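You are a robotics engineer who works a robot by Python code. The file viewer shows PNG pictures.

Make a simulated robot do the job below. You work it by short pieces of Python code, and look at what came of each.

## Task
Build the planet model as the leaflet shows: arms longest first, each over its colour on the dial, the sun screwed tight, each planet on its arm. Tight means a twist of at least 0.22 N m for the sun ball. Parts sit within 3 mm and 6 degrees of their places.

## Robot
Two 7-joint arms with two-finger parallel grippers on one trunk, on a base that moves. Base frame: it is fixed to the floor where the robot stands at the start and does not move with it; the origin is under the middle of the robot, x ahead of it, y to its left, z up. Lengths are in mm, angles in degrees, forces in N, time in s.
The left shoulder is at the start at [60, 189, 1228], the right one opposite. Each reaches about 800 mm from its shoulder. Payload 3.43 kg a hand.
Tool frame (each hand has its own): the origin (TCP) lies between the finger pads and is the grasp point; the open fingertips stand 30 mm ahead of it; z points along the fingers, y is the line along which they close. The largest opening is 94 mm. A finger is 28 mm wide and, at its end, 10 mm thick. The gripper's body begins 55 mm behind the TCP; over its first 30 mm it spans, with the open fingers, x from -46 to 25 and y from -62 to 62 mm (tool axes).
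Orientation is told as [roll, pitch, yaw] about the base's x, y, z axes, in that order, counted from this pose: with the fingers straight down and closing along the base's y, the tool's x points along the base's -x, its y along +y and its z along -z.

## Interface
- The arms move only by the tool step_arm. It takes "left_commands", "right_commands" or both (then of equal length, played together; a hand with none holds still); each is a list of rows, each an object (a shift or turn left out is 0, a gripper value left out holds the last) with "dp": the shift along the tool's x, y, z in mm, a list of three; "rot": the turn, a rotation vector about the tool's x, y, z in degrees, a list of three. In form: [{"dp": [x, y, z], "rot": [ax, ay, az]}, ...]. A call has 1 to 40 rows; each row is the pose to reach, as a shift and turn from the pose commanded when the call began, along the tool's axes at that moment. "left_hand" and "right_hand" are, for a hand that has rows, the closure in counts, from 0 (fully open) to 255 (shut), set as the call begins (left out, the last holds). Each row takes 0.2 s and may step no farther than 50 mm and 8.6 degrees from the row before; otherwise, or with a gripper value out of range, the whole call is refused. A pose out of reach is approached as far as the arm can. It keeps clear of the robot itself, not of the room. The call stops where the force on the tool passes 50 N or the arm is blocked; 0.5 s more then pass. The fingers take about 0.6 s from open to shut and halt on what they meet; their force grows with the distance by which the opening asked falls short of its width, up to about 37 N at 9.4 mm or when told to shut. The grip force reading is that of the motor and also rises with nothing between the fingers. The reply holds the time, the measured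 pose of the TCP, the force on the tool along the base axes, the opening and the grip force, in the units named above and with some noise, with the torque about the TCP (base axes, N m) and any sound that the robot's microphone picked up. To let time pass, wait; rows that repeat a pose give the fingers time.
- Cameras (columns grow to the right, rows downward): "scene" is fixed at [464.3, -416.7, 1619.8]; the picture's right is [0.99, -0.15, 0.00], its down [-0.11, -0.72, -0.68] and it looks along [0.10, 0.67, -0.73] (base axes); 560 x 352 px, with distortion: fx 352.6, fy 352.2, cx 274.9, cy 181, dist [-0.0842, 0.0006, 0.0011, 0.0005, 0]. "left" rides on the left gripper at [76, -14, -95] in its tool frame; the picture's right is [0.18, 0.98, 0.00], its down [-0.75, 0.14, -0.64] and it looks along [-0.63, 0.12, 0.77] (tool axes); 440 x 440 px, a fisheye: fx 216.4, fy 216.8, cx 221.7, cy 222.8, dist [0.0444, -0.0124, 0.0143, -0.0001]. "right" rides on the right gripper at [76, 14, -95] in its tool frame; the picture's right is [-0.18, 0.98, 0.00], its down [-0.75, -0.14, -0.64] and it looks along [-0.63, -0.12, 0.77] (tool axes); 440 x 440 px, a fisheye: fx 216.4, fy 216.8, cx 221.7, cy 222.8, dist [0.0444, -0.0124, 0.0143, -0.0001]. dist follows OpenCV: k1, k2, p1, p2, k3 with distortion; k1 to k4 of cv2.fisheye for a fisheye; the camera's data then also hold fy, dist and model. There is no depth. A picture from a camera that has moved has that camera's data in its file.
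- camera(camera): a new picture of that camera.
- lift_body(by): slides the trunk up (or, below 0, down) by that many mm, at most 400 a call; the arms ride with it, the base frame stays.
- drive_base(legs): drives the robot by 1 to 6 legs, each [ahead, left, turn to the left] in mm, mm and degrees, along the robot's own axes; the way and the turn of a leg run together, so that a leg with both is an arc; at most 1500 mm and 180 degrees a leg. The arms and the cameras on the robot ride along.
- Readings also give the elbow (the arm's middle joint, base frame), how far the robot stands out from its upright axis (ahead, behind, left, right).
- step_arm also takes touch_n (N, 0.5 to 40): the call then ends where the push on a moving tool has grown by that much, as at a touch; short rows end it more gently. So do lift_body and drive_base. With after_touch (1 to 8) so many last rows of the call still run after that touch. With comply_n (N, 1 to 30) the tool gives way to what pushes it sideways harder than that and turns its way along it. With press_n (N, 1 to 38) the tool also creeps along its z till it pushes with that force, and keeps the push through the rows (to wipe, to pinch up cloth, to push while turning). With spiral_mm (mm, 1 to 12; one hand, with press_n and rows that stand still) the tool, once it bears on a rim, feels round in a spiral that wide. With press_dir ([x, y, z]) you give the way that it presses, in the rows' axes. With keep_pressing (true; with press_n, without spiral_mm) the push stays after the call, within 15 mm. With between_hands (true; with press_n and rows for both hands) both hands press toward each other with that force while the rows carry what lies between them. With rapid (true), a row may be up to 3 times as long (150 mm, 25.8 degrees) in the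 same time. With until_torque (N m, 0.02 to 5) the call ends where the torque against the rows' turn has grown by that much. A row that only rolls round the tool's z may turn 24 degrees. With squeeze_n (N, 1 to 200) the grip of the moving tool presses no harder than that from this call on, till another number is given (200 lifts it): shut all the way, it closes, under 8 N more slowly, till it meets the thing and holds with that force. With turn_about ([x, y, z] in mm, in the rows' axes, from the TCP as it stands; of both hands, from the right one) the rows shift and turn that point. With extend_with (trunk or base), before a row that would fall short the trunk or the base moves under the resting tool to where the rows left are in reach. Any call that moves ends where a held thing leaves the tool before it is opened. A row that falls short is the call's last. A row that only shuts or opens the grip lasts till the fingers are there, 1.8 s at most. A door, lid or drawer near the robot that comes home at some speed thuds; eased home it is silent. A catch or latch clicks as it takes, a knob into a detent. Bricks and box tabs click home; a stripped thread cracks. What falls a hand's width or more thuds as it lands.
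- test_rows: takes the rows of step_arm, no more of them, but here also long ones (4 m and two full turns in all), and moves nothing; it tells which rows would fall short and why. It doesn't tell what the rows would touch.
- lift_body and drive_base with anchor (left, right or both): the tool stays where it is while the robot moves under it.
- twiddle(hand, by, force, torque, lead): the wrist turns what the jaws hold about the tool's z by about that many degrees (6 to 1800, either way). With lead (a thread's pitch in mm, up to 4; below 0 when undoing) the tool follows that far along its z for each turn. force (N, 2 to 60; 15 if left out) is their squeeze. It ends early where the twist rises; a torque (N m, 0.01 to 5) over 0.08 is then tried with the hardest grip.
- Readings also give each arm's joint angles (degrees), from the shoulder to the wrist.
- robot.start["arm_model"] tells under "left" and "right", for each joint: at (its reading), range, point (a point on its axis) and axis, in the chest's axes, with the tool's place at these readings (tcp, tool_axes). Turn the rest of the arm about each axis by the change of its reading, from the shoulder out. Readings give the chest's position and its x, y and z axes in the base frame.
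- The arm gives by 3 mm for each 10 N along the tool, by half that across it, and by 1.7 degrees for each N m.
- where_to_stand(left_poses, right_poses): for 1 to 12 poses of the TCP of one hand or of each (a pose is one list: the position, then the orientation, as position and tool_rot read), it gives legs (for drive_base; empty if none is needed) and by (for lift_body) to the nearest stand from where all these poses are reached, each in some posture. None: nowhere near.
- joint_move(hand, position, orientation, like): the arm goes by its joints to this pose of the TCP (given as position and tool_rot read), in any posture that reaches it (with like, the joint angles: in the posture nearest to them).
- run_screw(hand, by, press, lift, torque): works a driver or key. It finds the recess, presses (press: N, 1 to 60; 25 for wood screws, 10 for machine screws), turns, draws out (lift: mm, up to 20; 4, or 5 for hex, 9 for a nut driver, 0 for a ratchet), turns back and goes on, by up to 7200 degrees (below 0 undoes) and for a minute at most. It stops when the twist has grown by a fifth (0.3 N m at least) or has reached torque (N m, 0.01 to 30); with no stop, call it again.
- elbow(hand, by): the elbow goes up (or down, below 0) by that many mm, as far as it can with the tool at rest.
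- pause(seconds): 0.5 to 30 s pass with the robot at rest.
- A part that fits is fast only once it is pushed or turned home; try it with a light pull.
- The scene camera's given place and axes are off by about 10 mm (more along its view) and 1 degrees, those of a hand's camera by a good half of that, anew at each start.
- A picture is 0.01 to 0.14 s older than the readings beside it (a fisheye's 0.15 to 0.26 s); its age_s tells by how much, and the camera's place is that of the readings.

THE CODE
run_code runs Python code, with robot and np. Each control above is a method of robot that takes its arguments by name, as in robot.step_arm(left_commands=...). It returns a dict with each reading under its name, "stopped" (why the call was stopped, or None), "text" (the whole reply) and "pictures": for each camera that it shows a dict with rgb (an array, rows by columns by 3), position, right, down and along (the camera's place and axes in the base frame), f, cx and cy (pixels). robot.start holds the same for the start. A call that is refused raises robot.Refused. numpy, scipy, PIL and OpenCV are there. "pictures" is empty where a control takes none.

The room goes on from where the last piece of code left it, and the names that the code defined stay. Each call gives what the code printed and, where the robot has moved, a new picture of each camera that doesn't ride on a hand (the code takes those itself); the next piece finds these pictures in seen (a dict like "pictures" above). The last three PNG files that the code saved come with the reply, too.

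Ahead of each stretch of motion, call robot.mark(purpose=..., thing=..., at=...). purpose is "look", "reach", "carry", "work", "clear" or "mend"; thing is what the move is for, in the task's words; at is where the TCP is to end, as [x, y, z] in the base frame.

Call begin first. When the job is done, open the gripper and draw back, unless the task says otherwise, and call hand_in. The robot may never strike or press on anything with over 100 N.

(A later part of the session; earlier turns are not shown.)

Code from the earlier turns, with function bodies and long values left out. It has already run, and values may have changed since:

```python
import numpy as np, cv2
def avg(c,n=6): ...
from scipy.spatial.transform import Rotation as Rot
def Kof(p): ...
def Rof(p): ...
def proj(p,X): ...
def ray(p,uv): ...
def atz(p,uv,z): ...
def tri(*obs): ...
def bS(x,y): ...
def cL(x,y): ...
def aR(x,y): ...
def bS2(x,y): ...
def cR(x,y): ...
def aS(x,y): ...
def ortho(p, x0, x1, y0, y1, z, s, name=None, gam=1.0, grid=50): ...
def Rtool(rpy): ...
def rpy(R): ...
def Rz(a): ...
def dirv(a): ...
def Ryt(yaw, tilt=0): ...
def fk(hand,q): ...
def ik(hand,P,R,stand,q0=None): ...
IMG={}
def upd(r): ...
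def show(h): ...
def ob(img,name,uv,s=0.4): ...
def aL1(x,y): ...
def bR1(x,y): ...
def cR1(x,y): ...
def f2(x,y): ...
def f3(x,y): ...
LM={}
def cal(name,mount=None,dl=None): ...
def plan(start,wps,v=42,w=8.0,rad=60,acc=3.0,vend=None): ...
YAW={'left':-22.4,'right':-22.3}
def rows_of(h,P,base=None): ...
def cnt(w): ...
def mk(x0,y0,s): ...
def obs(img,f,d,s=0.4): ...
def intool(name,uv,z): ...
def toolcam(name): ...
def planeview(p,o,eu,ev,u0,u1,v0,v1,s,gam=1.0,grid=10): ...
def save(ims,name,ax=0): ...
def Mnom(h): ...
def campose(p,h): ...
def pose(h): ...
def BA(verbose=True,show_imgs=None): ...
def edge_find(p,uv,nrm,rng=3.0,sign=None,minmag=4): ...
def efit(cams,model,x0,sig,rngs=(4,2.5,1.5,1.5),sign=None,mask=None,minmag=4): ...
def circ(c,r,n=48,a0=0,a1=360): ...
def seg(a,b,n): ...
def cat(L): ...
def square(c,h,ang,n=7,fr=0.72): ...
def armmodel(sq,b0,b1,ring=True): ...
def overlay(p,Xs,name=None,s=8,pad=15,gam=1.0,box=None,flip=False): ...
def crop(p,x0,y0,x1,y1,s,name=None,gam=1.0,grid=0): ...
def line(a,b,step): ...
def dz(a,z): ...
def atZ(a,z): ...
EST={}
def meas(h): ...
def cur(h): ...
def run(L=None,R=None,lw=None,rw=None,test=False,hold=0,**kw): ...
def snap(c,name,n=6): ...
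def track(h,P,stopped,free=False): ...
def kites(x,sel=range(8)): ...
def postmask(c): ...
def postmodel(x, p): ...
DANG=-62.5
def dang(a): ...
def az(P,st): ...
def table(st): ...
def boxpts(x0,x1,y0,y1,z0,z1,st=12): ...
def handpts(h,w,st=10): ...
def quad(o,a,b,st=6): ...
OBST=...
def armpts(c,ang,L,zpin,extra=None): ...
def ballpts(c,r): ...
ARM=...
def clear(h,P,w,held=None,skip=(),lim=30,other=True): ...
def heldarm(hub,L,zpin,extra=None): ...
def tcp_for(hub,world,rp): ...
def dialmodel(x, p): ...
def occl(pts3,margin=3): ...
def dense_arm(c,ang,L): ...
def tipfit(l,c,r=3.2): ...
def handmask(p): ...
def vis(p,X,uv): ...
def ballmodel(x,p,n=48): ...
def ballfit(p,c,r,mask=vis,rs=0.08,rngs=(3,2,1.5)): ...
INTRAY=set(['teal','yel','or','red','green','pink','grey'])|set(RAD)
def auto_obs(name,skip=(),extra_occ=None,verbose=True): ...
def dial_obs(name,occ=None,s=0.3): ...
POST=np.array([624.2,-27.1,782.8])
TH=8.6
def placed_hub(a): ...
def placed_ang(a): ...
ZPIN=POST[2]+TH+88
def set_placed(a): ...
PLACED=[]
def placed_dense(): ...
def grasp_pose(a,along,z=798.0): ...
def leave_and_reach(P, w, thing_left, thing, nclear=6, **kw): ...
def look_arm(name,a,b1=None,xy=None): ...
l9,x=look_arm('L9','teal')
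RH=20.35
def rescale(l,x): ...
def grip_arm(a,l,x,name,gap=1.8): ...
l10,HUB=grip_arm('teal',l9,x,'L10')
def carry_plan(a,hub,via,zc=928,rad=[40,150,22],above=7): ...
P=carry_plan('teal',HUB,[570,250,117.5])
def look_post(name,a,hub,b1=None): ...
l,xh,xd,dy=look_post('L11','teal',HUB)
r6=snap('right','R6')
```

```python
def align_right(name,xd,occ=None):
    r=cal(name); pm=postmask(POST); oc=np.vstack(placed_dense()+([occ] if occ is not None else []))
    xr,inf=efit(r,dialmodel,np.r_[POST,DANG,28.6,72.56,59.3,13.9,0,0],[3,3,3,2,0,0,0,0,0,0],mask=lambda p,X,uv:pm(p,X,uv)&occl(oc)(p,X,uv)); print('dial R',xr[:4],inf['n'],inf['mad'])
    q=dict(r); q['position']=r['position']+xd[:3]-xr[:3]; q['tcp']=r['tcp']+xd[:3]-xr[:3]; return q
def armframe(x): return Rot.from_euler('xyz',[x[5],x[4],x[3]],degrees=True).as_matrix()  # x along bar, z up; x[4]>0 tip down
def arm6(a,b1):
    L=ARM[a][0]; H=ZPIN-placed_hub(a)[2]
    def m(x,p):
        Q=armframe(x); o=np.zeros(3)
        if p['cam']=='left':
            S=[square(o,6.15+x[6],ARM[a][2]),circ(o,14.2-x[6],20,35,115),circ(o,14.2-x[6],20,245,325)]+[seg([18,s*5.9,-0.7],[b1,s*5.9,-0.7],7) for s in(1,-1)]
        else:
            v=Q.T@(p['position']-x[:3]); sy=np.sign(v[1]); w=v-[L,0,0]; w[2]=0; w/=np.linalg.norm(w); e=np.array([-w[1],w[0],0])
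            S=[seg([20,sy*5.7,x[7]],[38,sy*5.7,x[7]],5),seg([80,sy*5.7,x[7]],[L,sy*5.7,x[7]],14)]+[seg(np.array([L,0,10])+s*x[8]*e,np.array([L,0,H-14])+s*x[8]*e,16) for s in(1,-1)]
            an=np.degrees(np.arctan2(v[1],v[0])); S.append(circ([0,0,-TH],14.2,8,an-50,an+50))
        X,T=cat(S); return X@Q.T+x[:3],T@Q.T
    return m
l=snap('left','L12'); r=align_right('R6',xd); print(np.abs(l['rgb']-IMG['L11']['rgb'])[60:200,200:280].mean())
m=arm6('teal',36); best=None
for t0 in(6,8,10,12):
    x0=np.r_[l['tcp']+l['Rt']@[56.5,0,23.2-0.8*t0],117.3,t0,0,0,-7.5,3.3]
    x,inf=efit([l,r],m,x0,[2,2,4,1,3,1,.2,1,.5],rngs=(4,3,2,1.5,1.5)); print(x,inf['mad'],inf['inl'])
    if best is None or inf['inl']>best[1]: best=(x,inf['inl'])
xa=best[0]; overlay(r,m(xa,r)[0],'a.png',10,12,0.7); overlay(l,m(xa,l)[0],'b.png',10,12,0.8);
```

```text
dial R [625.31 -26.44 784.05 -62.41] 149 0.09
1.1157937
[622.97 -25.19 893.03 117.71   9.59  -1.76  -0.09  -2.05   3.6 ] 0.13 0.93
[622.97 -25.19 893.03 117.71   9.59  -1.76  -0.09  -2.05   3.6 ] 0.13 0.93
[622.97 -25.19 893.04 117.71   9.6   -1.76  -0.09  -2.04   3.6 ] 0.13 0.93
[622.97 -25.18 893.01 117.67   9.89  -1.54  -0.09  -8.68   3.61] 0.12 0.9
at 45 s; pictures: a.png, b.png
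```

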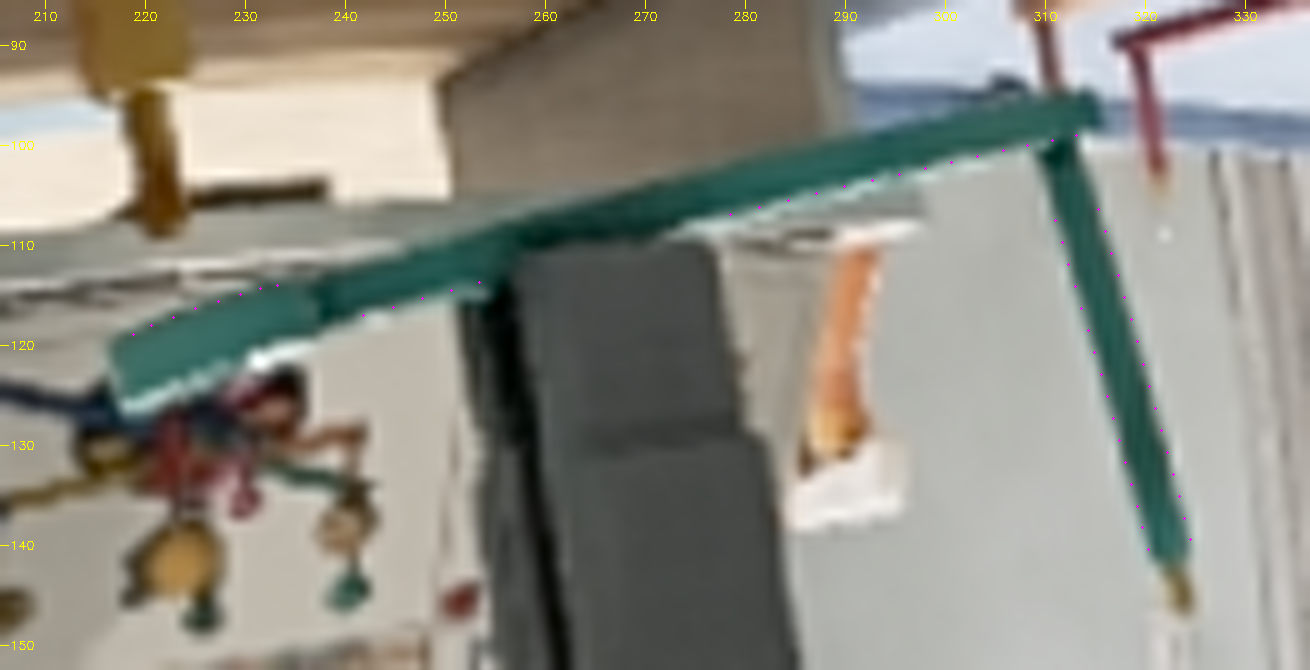

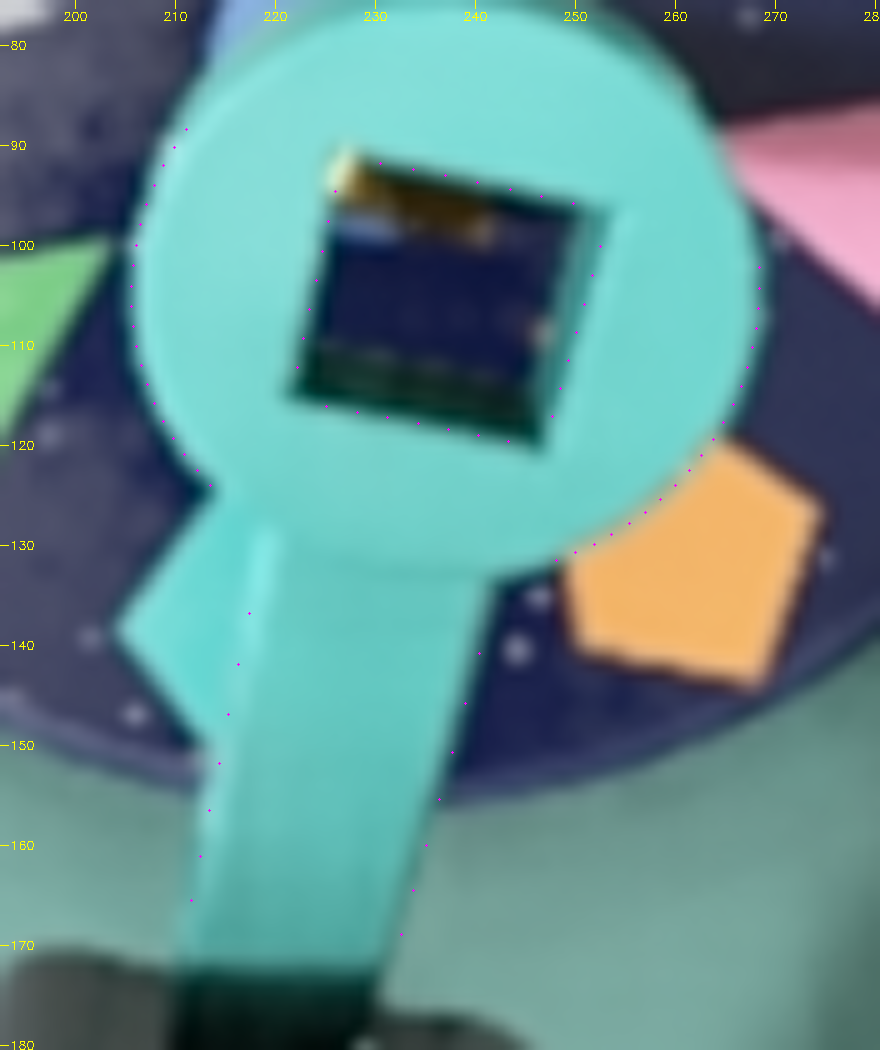

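```python
def held_from(l,xa): return l['Rt'].T@(xa[:3]-l['tcp']),l['Rt'].T@armframe(xa)
def tcp_for6(held,world,ang):
    Rt=Rz(ang)@held[1].T; x=np.r_[np.array(world)-Rt@held[0],rpy(Rt)]; x[5]+=360*np.round((YAW['left']-x[5])/360); return x
xa[4]=9.8; xa[5]=-1.2
HELD=held_from(l,xa); c=cur('left')
A=tcp_for6(HELD,[xd[0],xd[1],xd[2]+89.5+5+TH],xd[3]+180); B=dz(A,-(89.5+5-68-3.5)); print(c,A,B)
robot.mark(purpose='mend',thing='teal arm',at=[float(v) for v in B[:3]])
P=plan(c,[A,B],v=16,w=5,rad=4,acc=1.5); print(len(P))
run(P)
def measure6(ln,rn,a,held,img=True):
    l=snap('left',ln); snap('right',rn); hw=l['tcp']+l['Rt']@held[0]; e=Rot.from_matrix(l['Rt']@held[1]).as_euler('xyz',degrees=True)
    L=111 if a=='green' else ARM[a][0]; da=dense_arm(hw,e[2],L); oc=np.vstack([da]+placed_dense()); pm=postmask(POST)
    xd,inf=efit(l,dialmodel,np.r_[POST,DANG,28.36,72.54,59.15,13.93,0,0],[3,3,2,2,0,0,0,0,0,0],mask=lambda p,X,uv:occl(oc)(p,X,uv)&vis(p,X,uv)&pm(p,X,uv),rngs=(5,3,1.5,1.5)); print('dial',xd[:4],inf['n'],inf['mad'],inf['inl'])
    r=align_right(rn,xd,np.vstack([da,handpts('left',11,4)@l['Rt'].T+l['tcp']])); m=arm6(a,held[0][0]-20)
    xa,inf=efit([l,r],m,np.r_[hw,e[2],e[1],e[0],0,-8.6,3.6],[2,2,3,1,3,1,.2,.3,.3],rngs=(3,2,1.5,1.5)); print('arm',xa,inf['mad'],inf['inl'],'offset',xd[:2]-xa[:2],'top over dial',xa[2]-xd[2])
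    if img:
        overlay(r,m(xa,r)[0],'a.png',9,14,0.7); overlay(l,np.vstack([m(xa,l)[0],circ(xd[:3]+[0,0,89.5],3.1,20)[0]]),'b.png',8,12,0.8)
    return l,xa,xd
l,xa,xd=measure6('L13','R7','teal',HELD)
```

```text
[596.69  24.95 911.21  -0.05   0.13 117.4 ] [601.34  18.98 913.66   1.22  -9.66 117.08] [601.34  18.98 890.66   1.22  -9.66 117.08]
5
L t 45.8 est [602.02  18.6  890.5    1.2   -9.82 117.16] meas-aim [ 1.34 -0.76 -0.31 -0.03 -0.26  0.14] F [0.3, -0.7, 0.1] M [-0.02, -0.01, -0.03] w 10.9 ff 22.0 q [-11  52  23  69  -5  45 155] chest z 1187.9
    ["left joints allow a turn about the tool's z of: [320.0, -10.0]"]
dial [625.63 -29.05 781.18 -62.58] 137 0.09 0.99
dial R [625.22 -26.36 784.15 -62.38] 150 0.08
arm [625.74 -28.15 864.86 117.45   2.47   0.32  -0.07  -8.67   3.69] 0.14 0.86 offset [-0.11 -0.9 ] top over dial 83.68270094040201
at 46 s; pictures: scene, a.png, b.png
```

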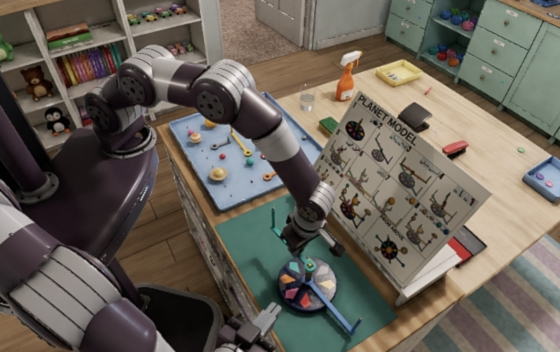

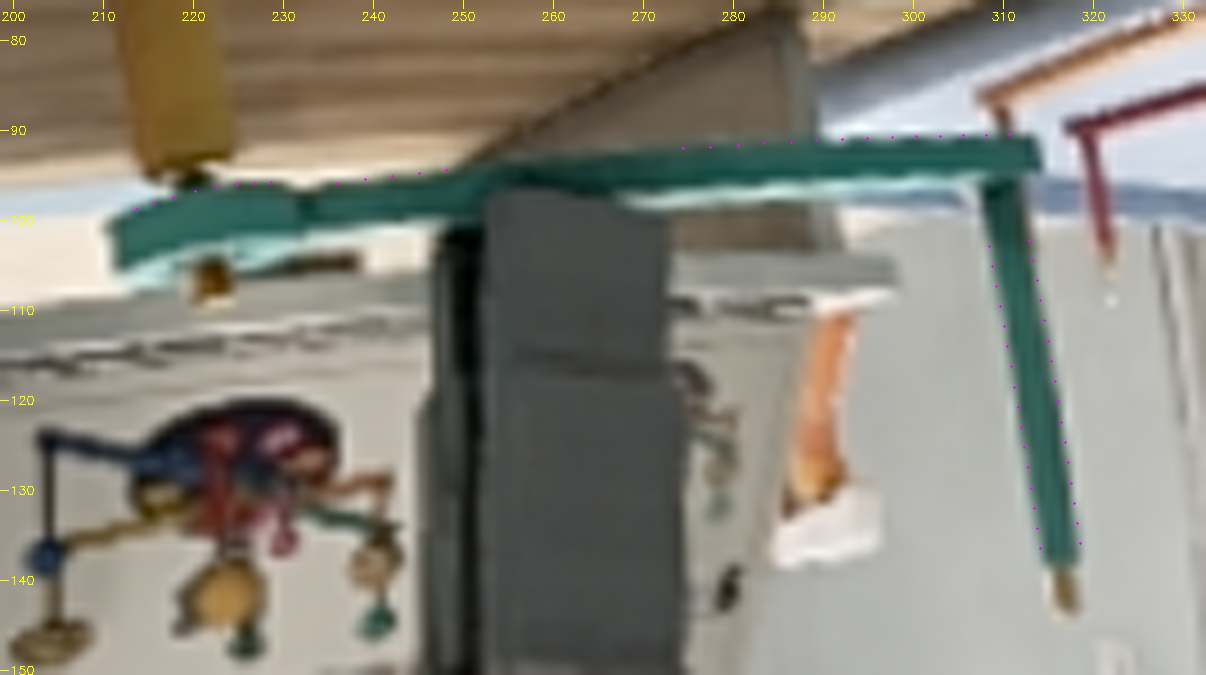

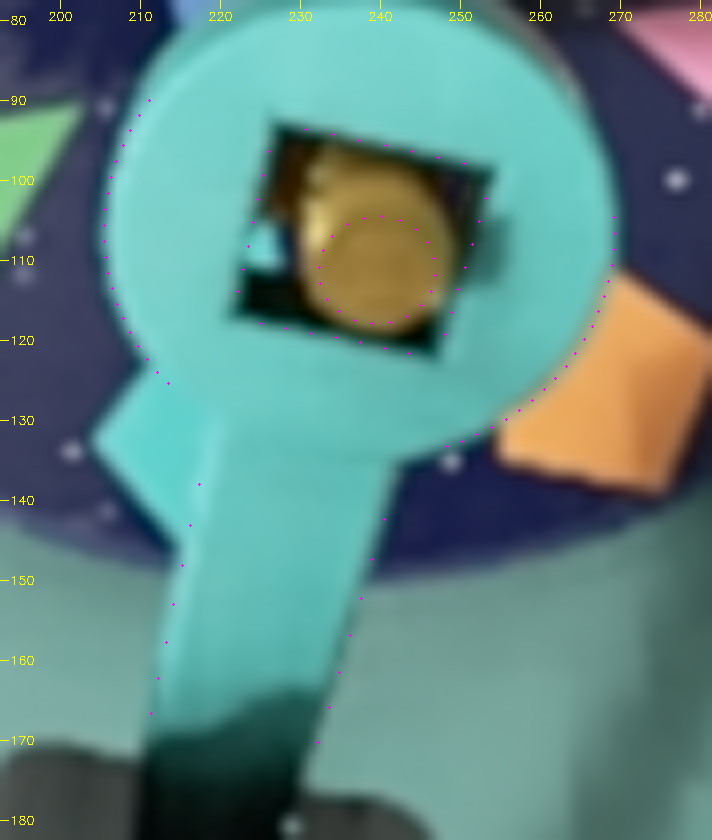

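```python
c=cur('left'); xa2=xa.copy(); xa2[5]=0.2
held=held_from(l,xa2); piv=np.array([11.,0,28])
def crept(held,deg):
    # arm turned tip-down by deg about the pinch point (tool y axis)
    Q=Rot.from_rotvec(np.radians(deg)*held[1][:,1]).as_matrix(); return piv+Q@(held[0]-piv),Q@held[1]
hb=xa[2]-xd[2]-TH; zs=np.r_[hb-1,hb-3.5,hb-6.5,hb-10,np.arange(hb-14.5,TH-4,-4.9)]
P=[]
for i,z in enumerate(zs):
    cr=0.4+1.9*0.2*(i+1)              # expected creep
    lead=min(cr+0.8,4.3)              # pitch that is added
    hh=crept(held,cr); Rt=Rz(xd[3]+180)@crept(held,lead)[1].T
    x=np.r_[np.array([xd[0],xd[1],xd[2]+z+TH])-Rt@hh[0],rpy(Rt)]; P.append(x)
print(np.array(P)[[0,1,2,3,6,-1]],len(P))
r=run(P,touch_n=3)
l=snap('left','L14'); r=snap('right','R8'); crop(r,170,10,340,160,8,'a.png',0.7,10); crop(l,120,0,360,260,4,'b.png',0.8,10);
```

```text
[[602.75  15.94 892.51   1.02 -13.87 117.17]
 [602.84  15.76 890.03   1.02 -14.25 117.17]
 [602.94  15.59 887.06   1.02 -14.63 117.17]
 [603.03  15.41 883.58   1.02 -15.01 117.17]
 [603.3   14.88 869.34   1.03 -16.15 117.17]
 [603.46  14.57 822.85   1.03 -16.59 117.17]] 16
L t 47.7 est [603.11  15.07 877.95   0.99 -15.39 117.17] meas-aim [-0.4   0.28 55.11 -0.1   1.33  0.01] F [-0.7, -0.2, -0.6] M [-0.02, -0.01, -0.02] w 10.9 ff 21.6 q [-13  59  20  63  -8  52 158] chest z 1187.9
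    ["left joints allow a turn about the tool's z of: [330.0, -10.0]", "stopped in row 7 (left hand): the force on the tool changed by as much as was asked; the commanded pose now lies on the row's line, as far along as the tool got"]
at 48 s; pictures: scene, a.png, b.png
```

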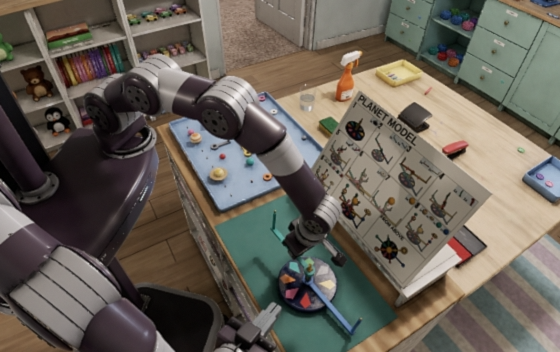

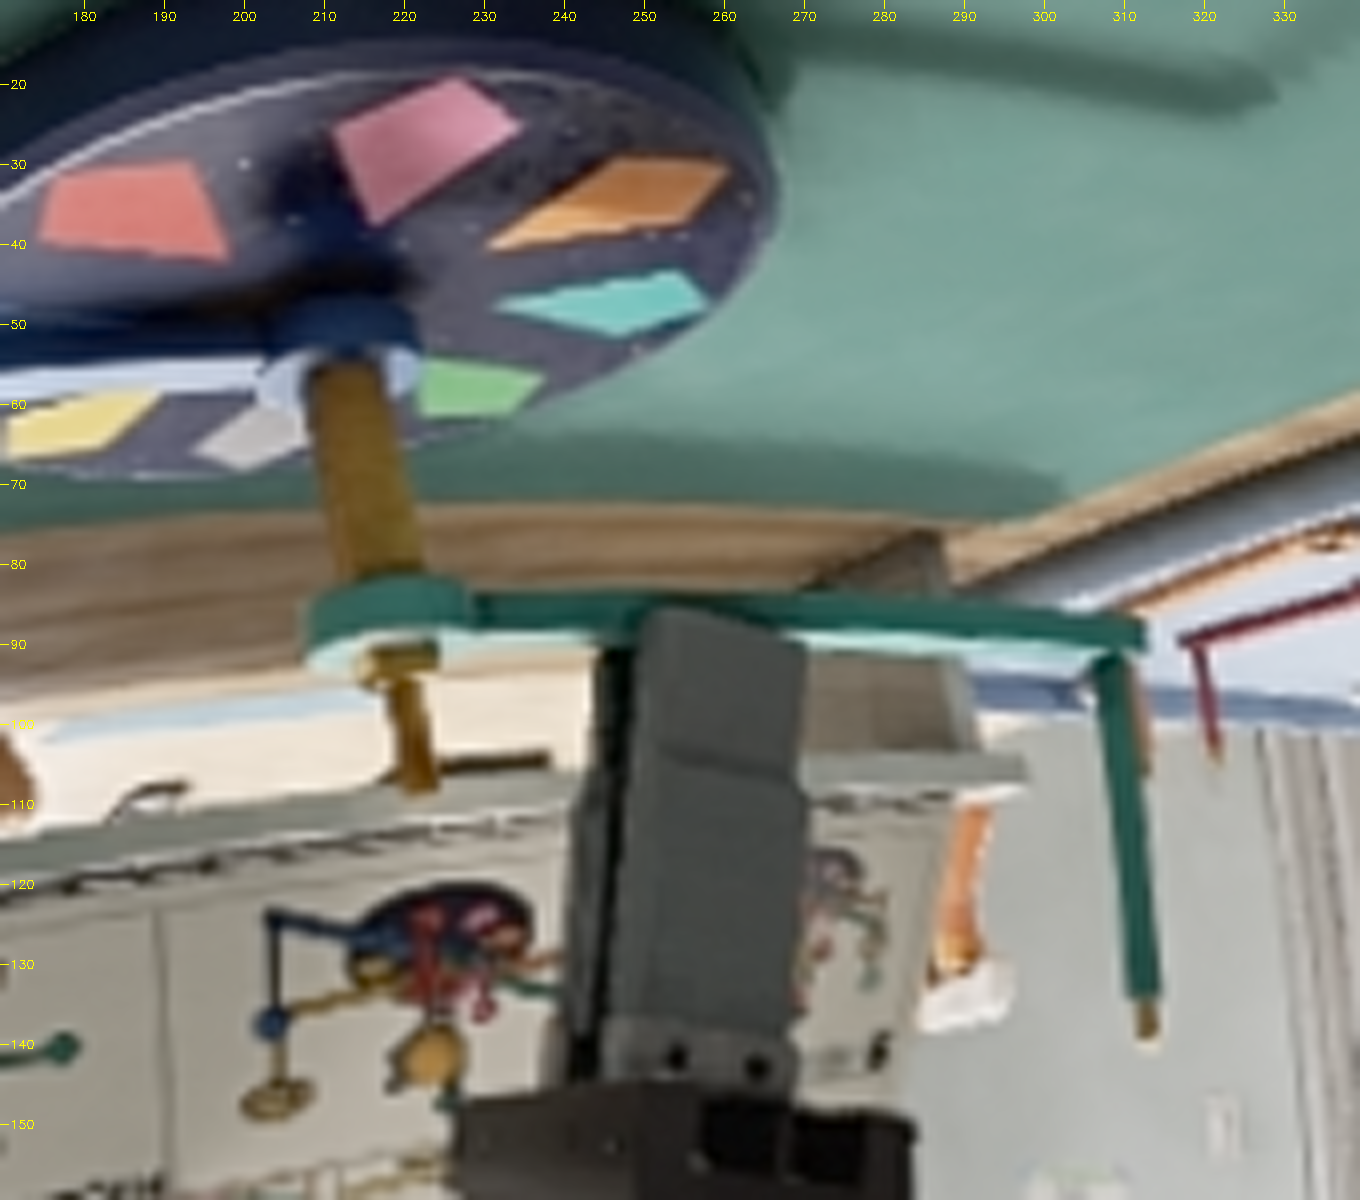

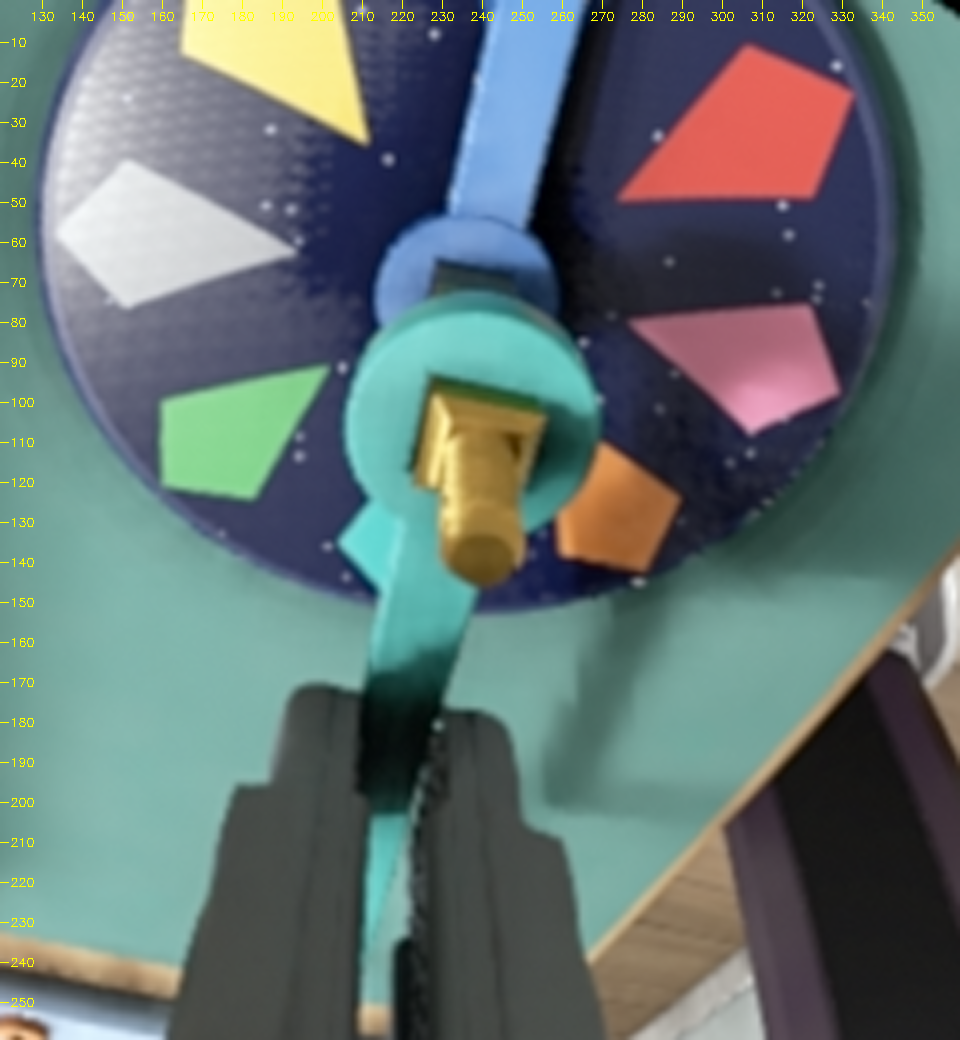

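```python
def arm6(a,b1):
    L=ARM[a][0]; H=ZPIN-placed_hub(a)[2]
    def m(x,p):
        Q=armframe(x); o=np.zeros(3)
        if p['cam']=='left':
            S=[circ(o,14.2-x[6],20,45,115),circ(o,14.2-x[6],20,245,315)]+[seg([22,s*5.9,-0.7],[b1,s*5.9,-0.7],7) for s in(1,-1)]+[seg([-6.15,-4,0],[-6.15,4,0],6)]
        else:
            v=Q.T@(p['position']-x[:3]); sy=np.sign(v[1]); w=v-[L,0,0]; w[2]=0; w/=np.linalg.norm(w); e=np.array([-w[1],w[0],0])
            S=[seg([20,sy*5.7,x[7]],[38,sy*5.7,x[7]],5),seg([80,sy*5.7,x[7]],[L,sy*5.7,x[7]],14)]+[seg(np.array([L,0,10])+s*x[8]*e,np.array([L,0,H-14])+s*x[8]*e,16) for s in(1,-1)]
            an=np.degrees(np.arctan2(v[1],v[0])); S.append(circ([0,0,-TH],14.2,8,an-50,an+50))
        X,T=cat(S); return X@Q.T+x[:3],T@Q.T
    return m
l,xa,xd=measure6('L14','R8','teal',held)
print(held_from(l,xa)[0],held[0],np.degrees(Rot.from_matrix(held_from(l,xa)[1]@held[1].T).as_rotvec()))
```

```text
dial [625.02 -28.91 783.36 -62.41] 129 0.09 0.98
dial R [625.42 -26.3  783.97 -62.39] 149 0.08
arm [625.49 -29.15 847.05 117.41  -2.38   0.47  -0.15  -7.97   3.6 ] 0.13 0.88 offset [-0.47  0.24] top over dial 63.69243557149798
[55.98 -0.   16.63] [56.03 -0.1  16.33] [-0.49  0.73  0.13]
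at 48 s; pictures: a.png, b.png
```

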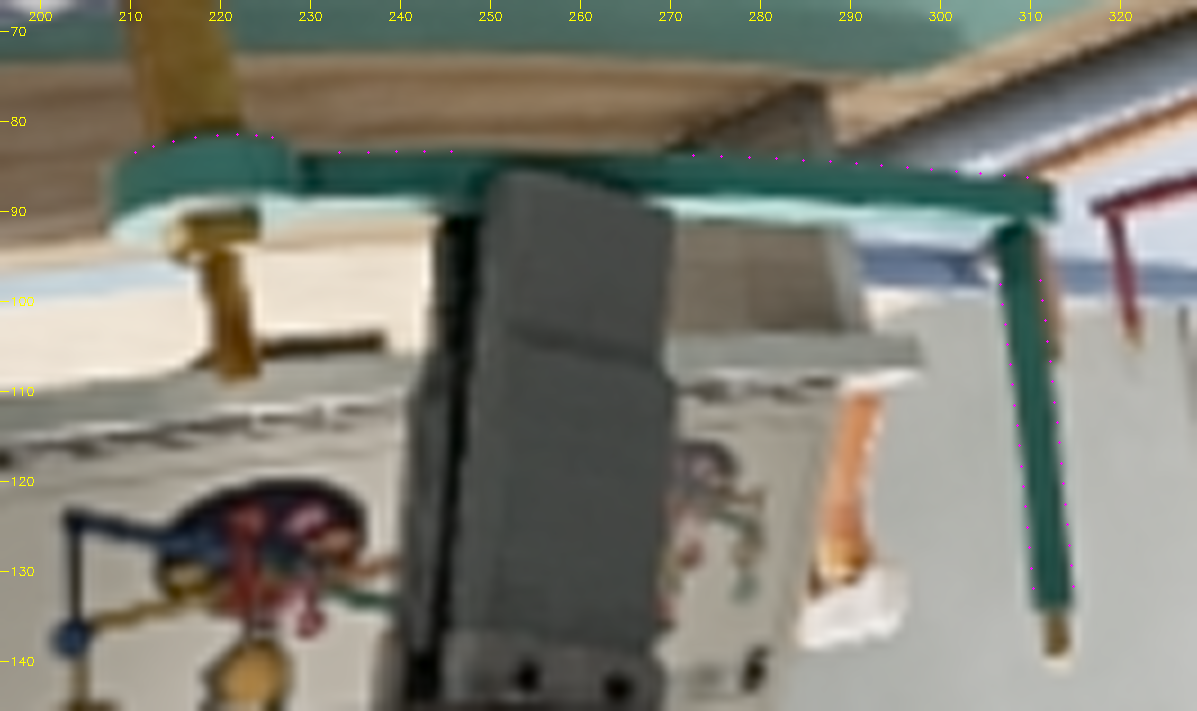

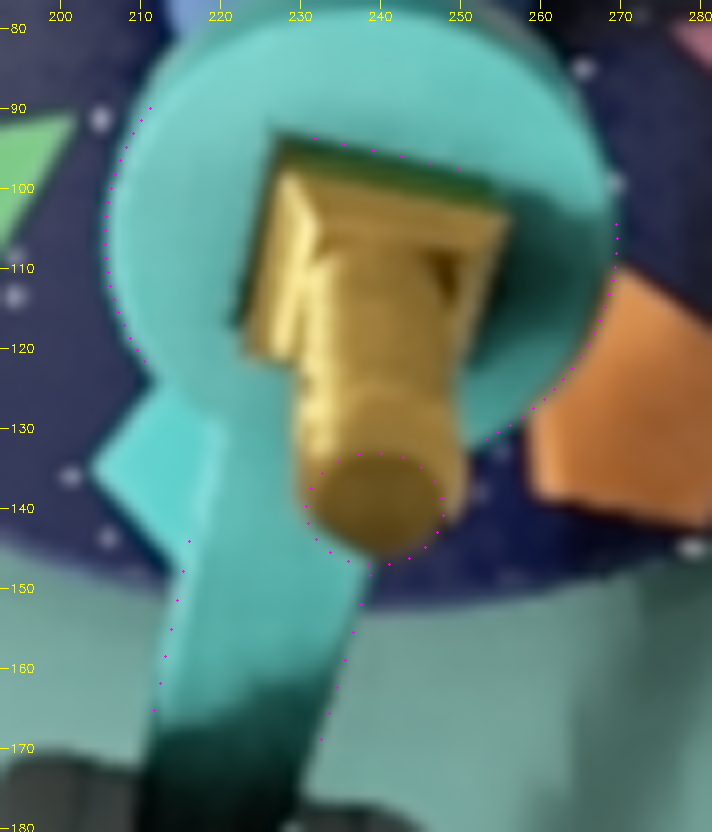

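```python
held=held_from(l,xa); c=cur('left')
A=tcp_for6(crept(held,-0.3),[0.5*(xd[0]+xa[0]),0.5*(xd[1]+xa[1]),xa[2]],xd[3]+180); A[3]=0.5*(A[3]+c[3]); print(c,A)
hb=xa[2]-xd[2]-TH
P=[dz(A,-0.5)]+line(dz(A,-0.5),dz(A,-(hb-TH)-2.5),4.8)
r=run(P,touch_n=4)
l=snap('left','L15'); r=snap('right','R9'); crop(r,170,10,340,160,8,'a.png',0.7,10); crop(l,120,0,360,260,4,'b.png',0.8,10);
```

```text
[603.11  15.07 877.95   0.99 -15.39 117.17] [601.88  16.24 875.84   0.74 -12.71 117.46]
L t 51.0 est [601.95  16.15 828.16   0.71 -12.79 117.54] meas-aim [ 0.23 -0.31  1.31 -0.07 -0.18  0.18] F [1.1, -1.2, -0.5] M [-0.05, -0.05, -0.01] w 10.9 ff 21.7 q [-12  64  21  60  -7  46 158] chest z 1187.9
    ["left joints allow a turn about the tool's z of: [330.0, -10.0]", "stopped in row 12 (left hand): the force on the tool changed by as much as was asked; the commanded pose now lies on the row's line, as far along as the tool got"]
at 51 s; pictures: scene, a.png, b.png
```

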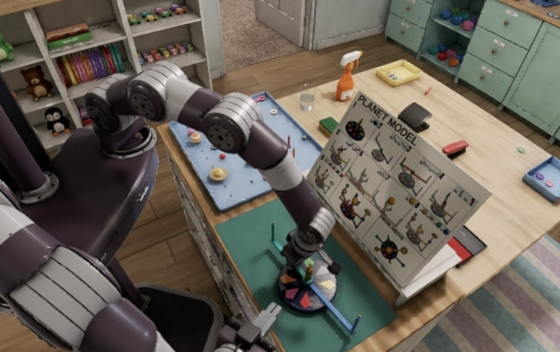

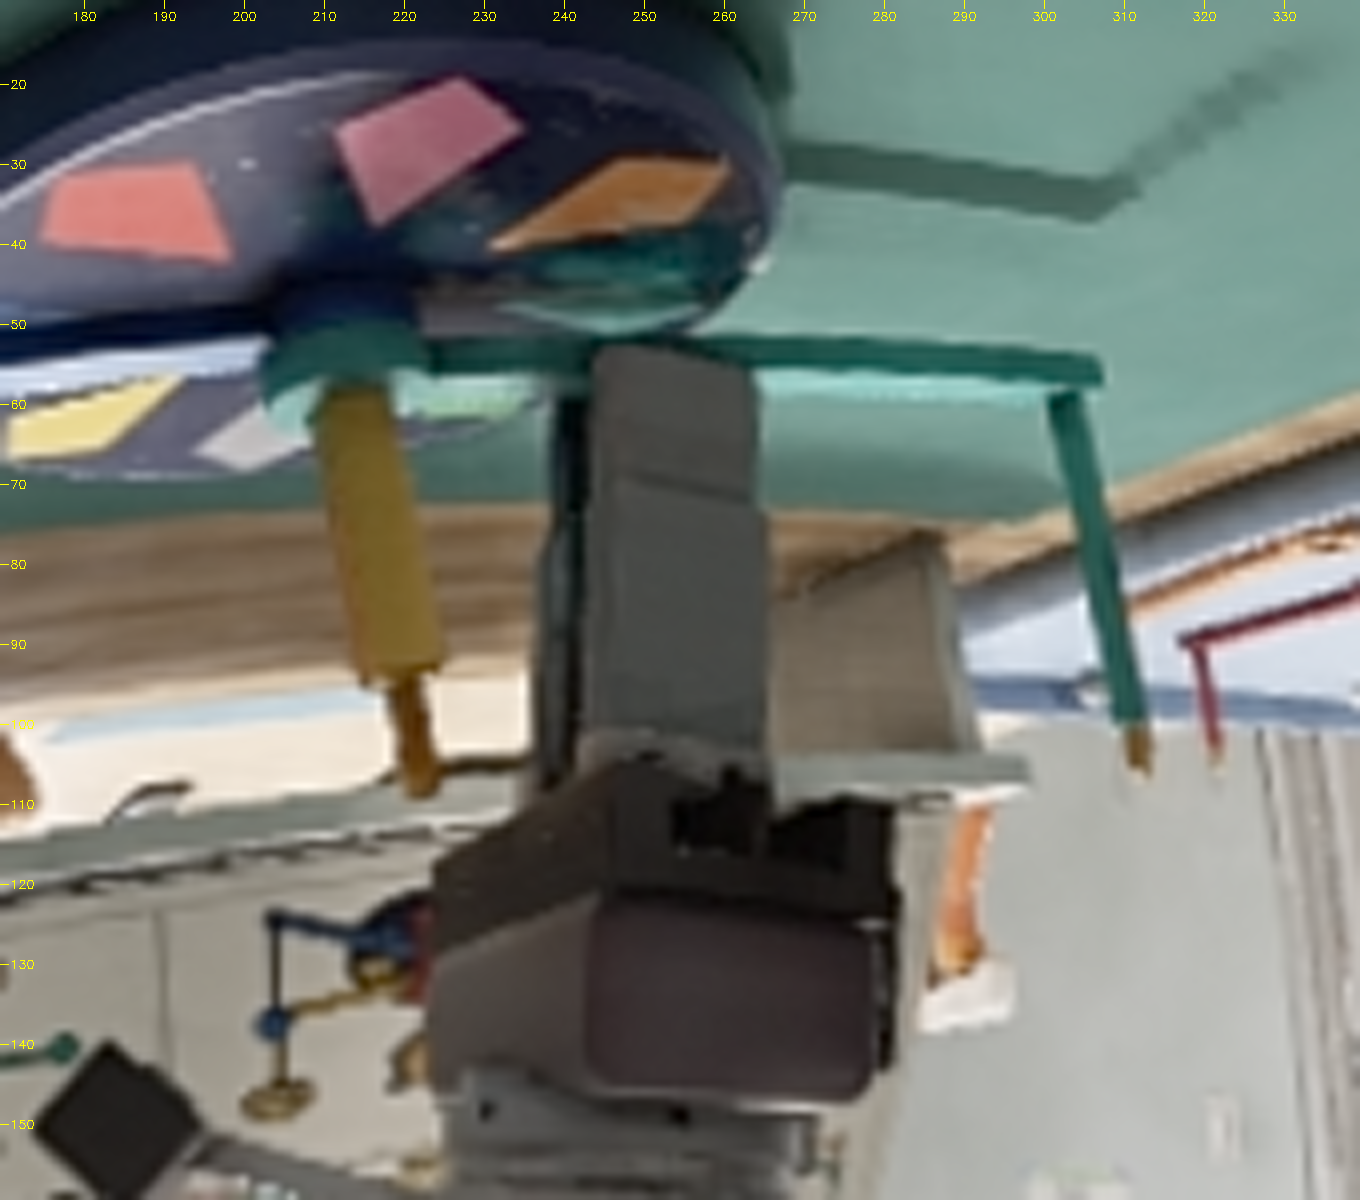

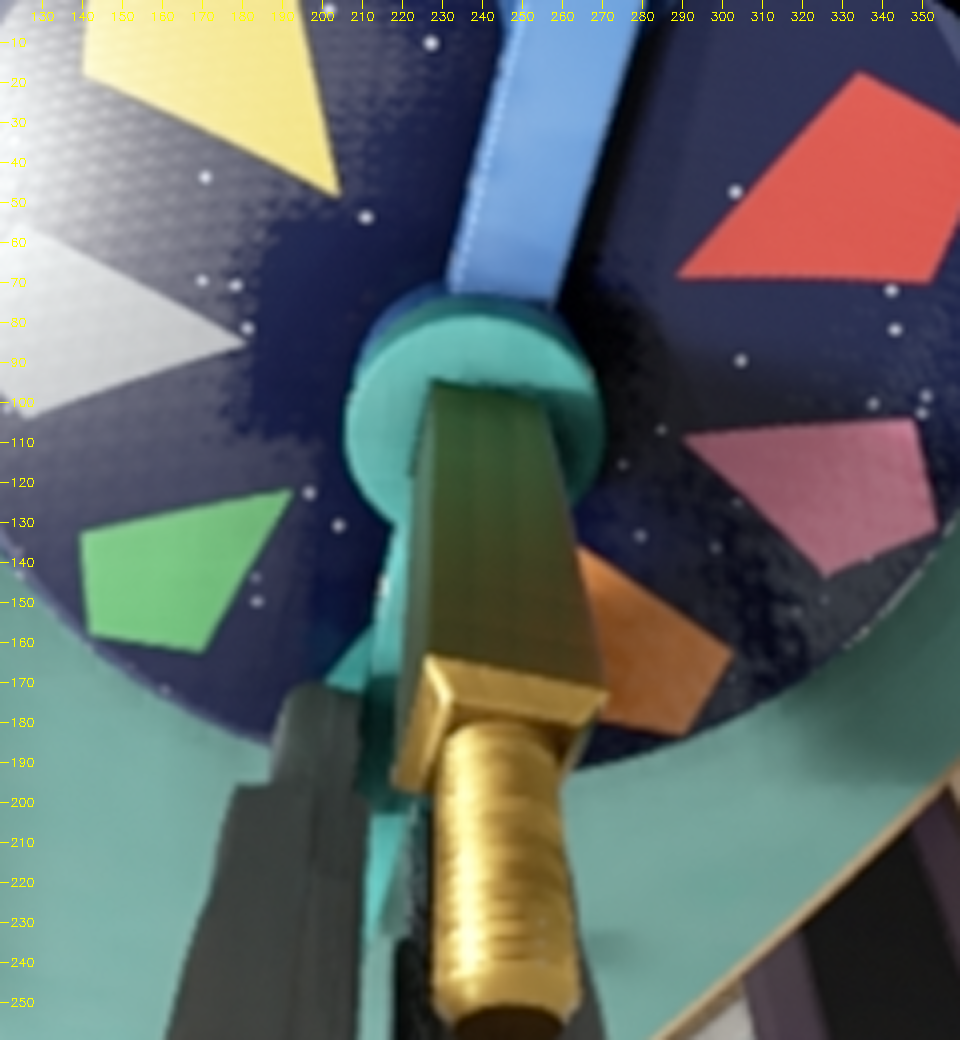

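```python
set_placed('teal')
for a in INTRAY&set(ARM): OBST['arm_'+a]=armpts(LM[a+'hub'],dang(a),ARM[a][0],LM[a+'pin'][2]-LM[a+'hub'][2]+1,111 if a=='green' else None)
G=grasp_pose('yel',63,803); c=cur('left'); U=atZ(c,925); U[3:5]=0
P=plan(c,[U,[550,280,945,0,0,114],atZ(G,915),G],rad=[35,150,55])
clear('left',P,26); run(P,test=True); print(G)
```

```text
clearance 21 rows {'post': (11.4, 1), 'arm_teal': (7.7, 1), 'arm_yel': (7.5, 21), 'arm_grey': (11.3, 21)}
21 rows every row is in reach
[505.78 554.65 803.     0.     0.   110.67]
at 51 s; pictures: scene
```

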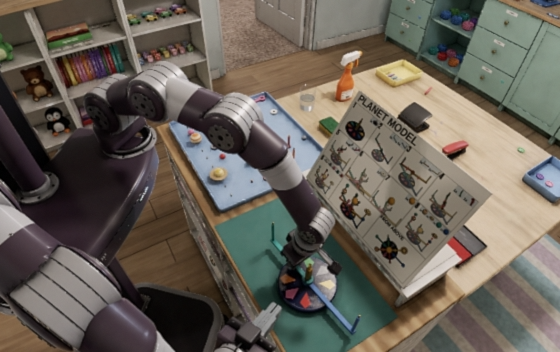

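```python
leave_and_reach(P,26,'teal arm','yellow arm')
l,x=look_arm('L16','yel'); crop(l,0,0,440,310,3,'a.png',1.1,20)
def stack_view(name,img='b.png'):
    snap('right',name); r=align_right(name,np.r_[POST]); pts_=[]
    for a in PLACED:
        c=placed_hub(a); pts_+=[circ(c,14.2,10,180,290)[0],circ(c+ARM[a][0]*dirv(placed_ang(a))+[0,0,ZPIN-c[2]],1.5,4)[0],seg(c+5.7*dirv(placed_ang(a)+90)*np.sign(dirv(placed_ang(a)+90)@dirv(228))-[0,0,TH],c+5.7*dirv(placed_ang(a)+90)*np.sign(dirv(placed_ang(a)+90)@dirv(228))-[0,0,TH]+ARM[a][0]*dirv(placed_ang(a)),12)[0]]
    overlay(r,np.vstack(pts_),img,7,10,0.7,box=(85,5,330,150)); return r
r=stack_view('R10')
```

```text
L t 51.6 est [601.85  16.42 828.29   0.71 -12.85 117.55] meas-aim [-0.45  1.13  0.54 -0.02 -0.21  0.05] F [0.4, -0.4, -0.4] M [0.0, -0.01, -0.03] w 25.8 ff 0.1 q [-12  64  21  61  -8  46 158] chest z 1187.9
    ['left_mean force: [0.03, -0.55, -0.05]', 'right_mean force: [0.0, 0.21, 0.18]', "left joints allow a turn about the tool's z of: [330.0, -10.0]"]
L t 56.9 est [505.87 554.61 802.62   0.09  -0.07 110.81] meas-aim [ 0.09 -0.04 -0.41  0.15 -0.11  0.23] F [-0.1, 0.3, 0.3] M [0.0, 0.0, 0.02] w 25.8 ff 0.0 q [69 54 33 73 -1 19 64] chest z 1188.3
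    ["left joints allow a turn about the tool's z of: [230.0, -100.0]"]
yel [527.9  494.44 775.62 110.1   14.42   6.08   5.99  -0.7 ] 78 0.09 0.97 in tool [64.1   0.73 26.93]
dial R [624.6  -27.83 784.36 -62.44] 111 0.08
at 57 s; pictures: scene, a.png, b.png
```

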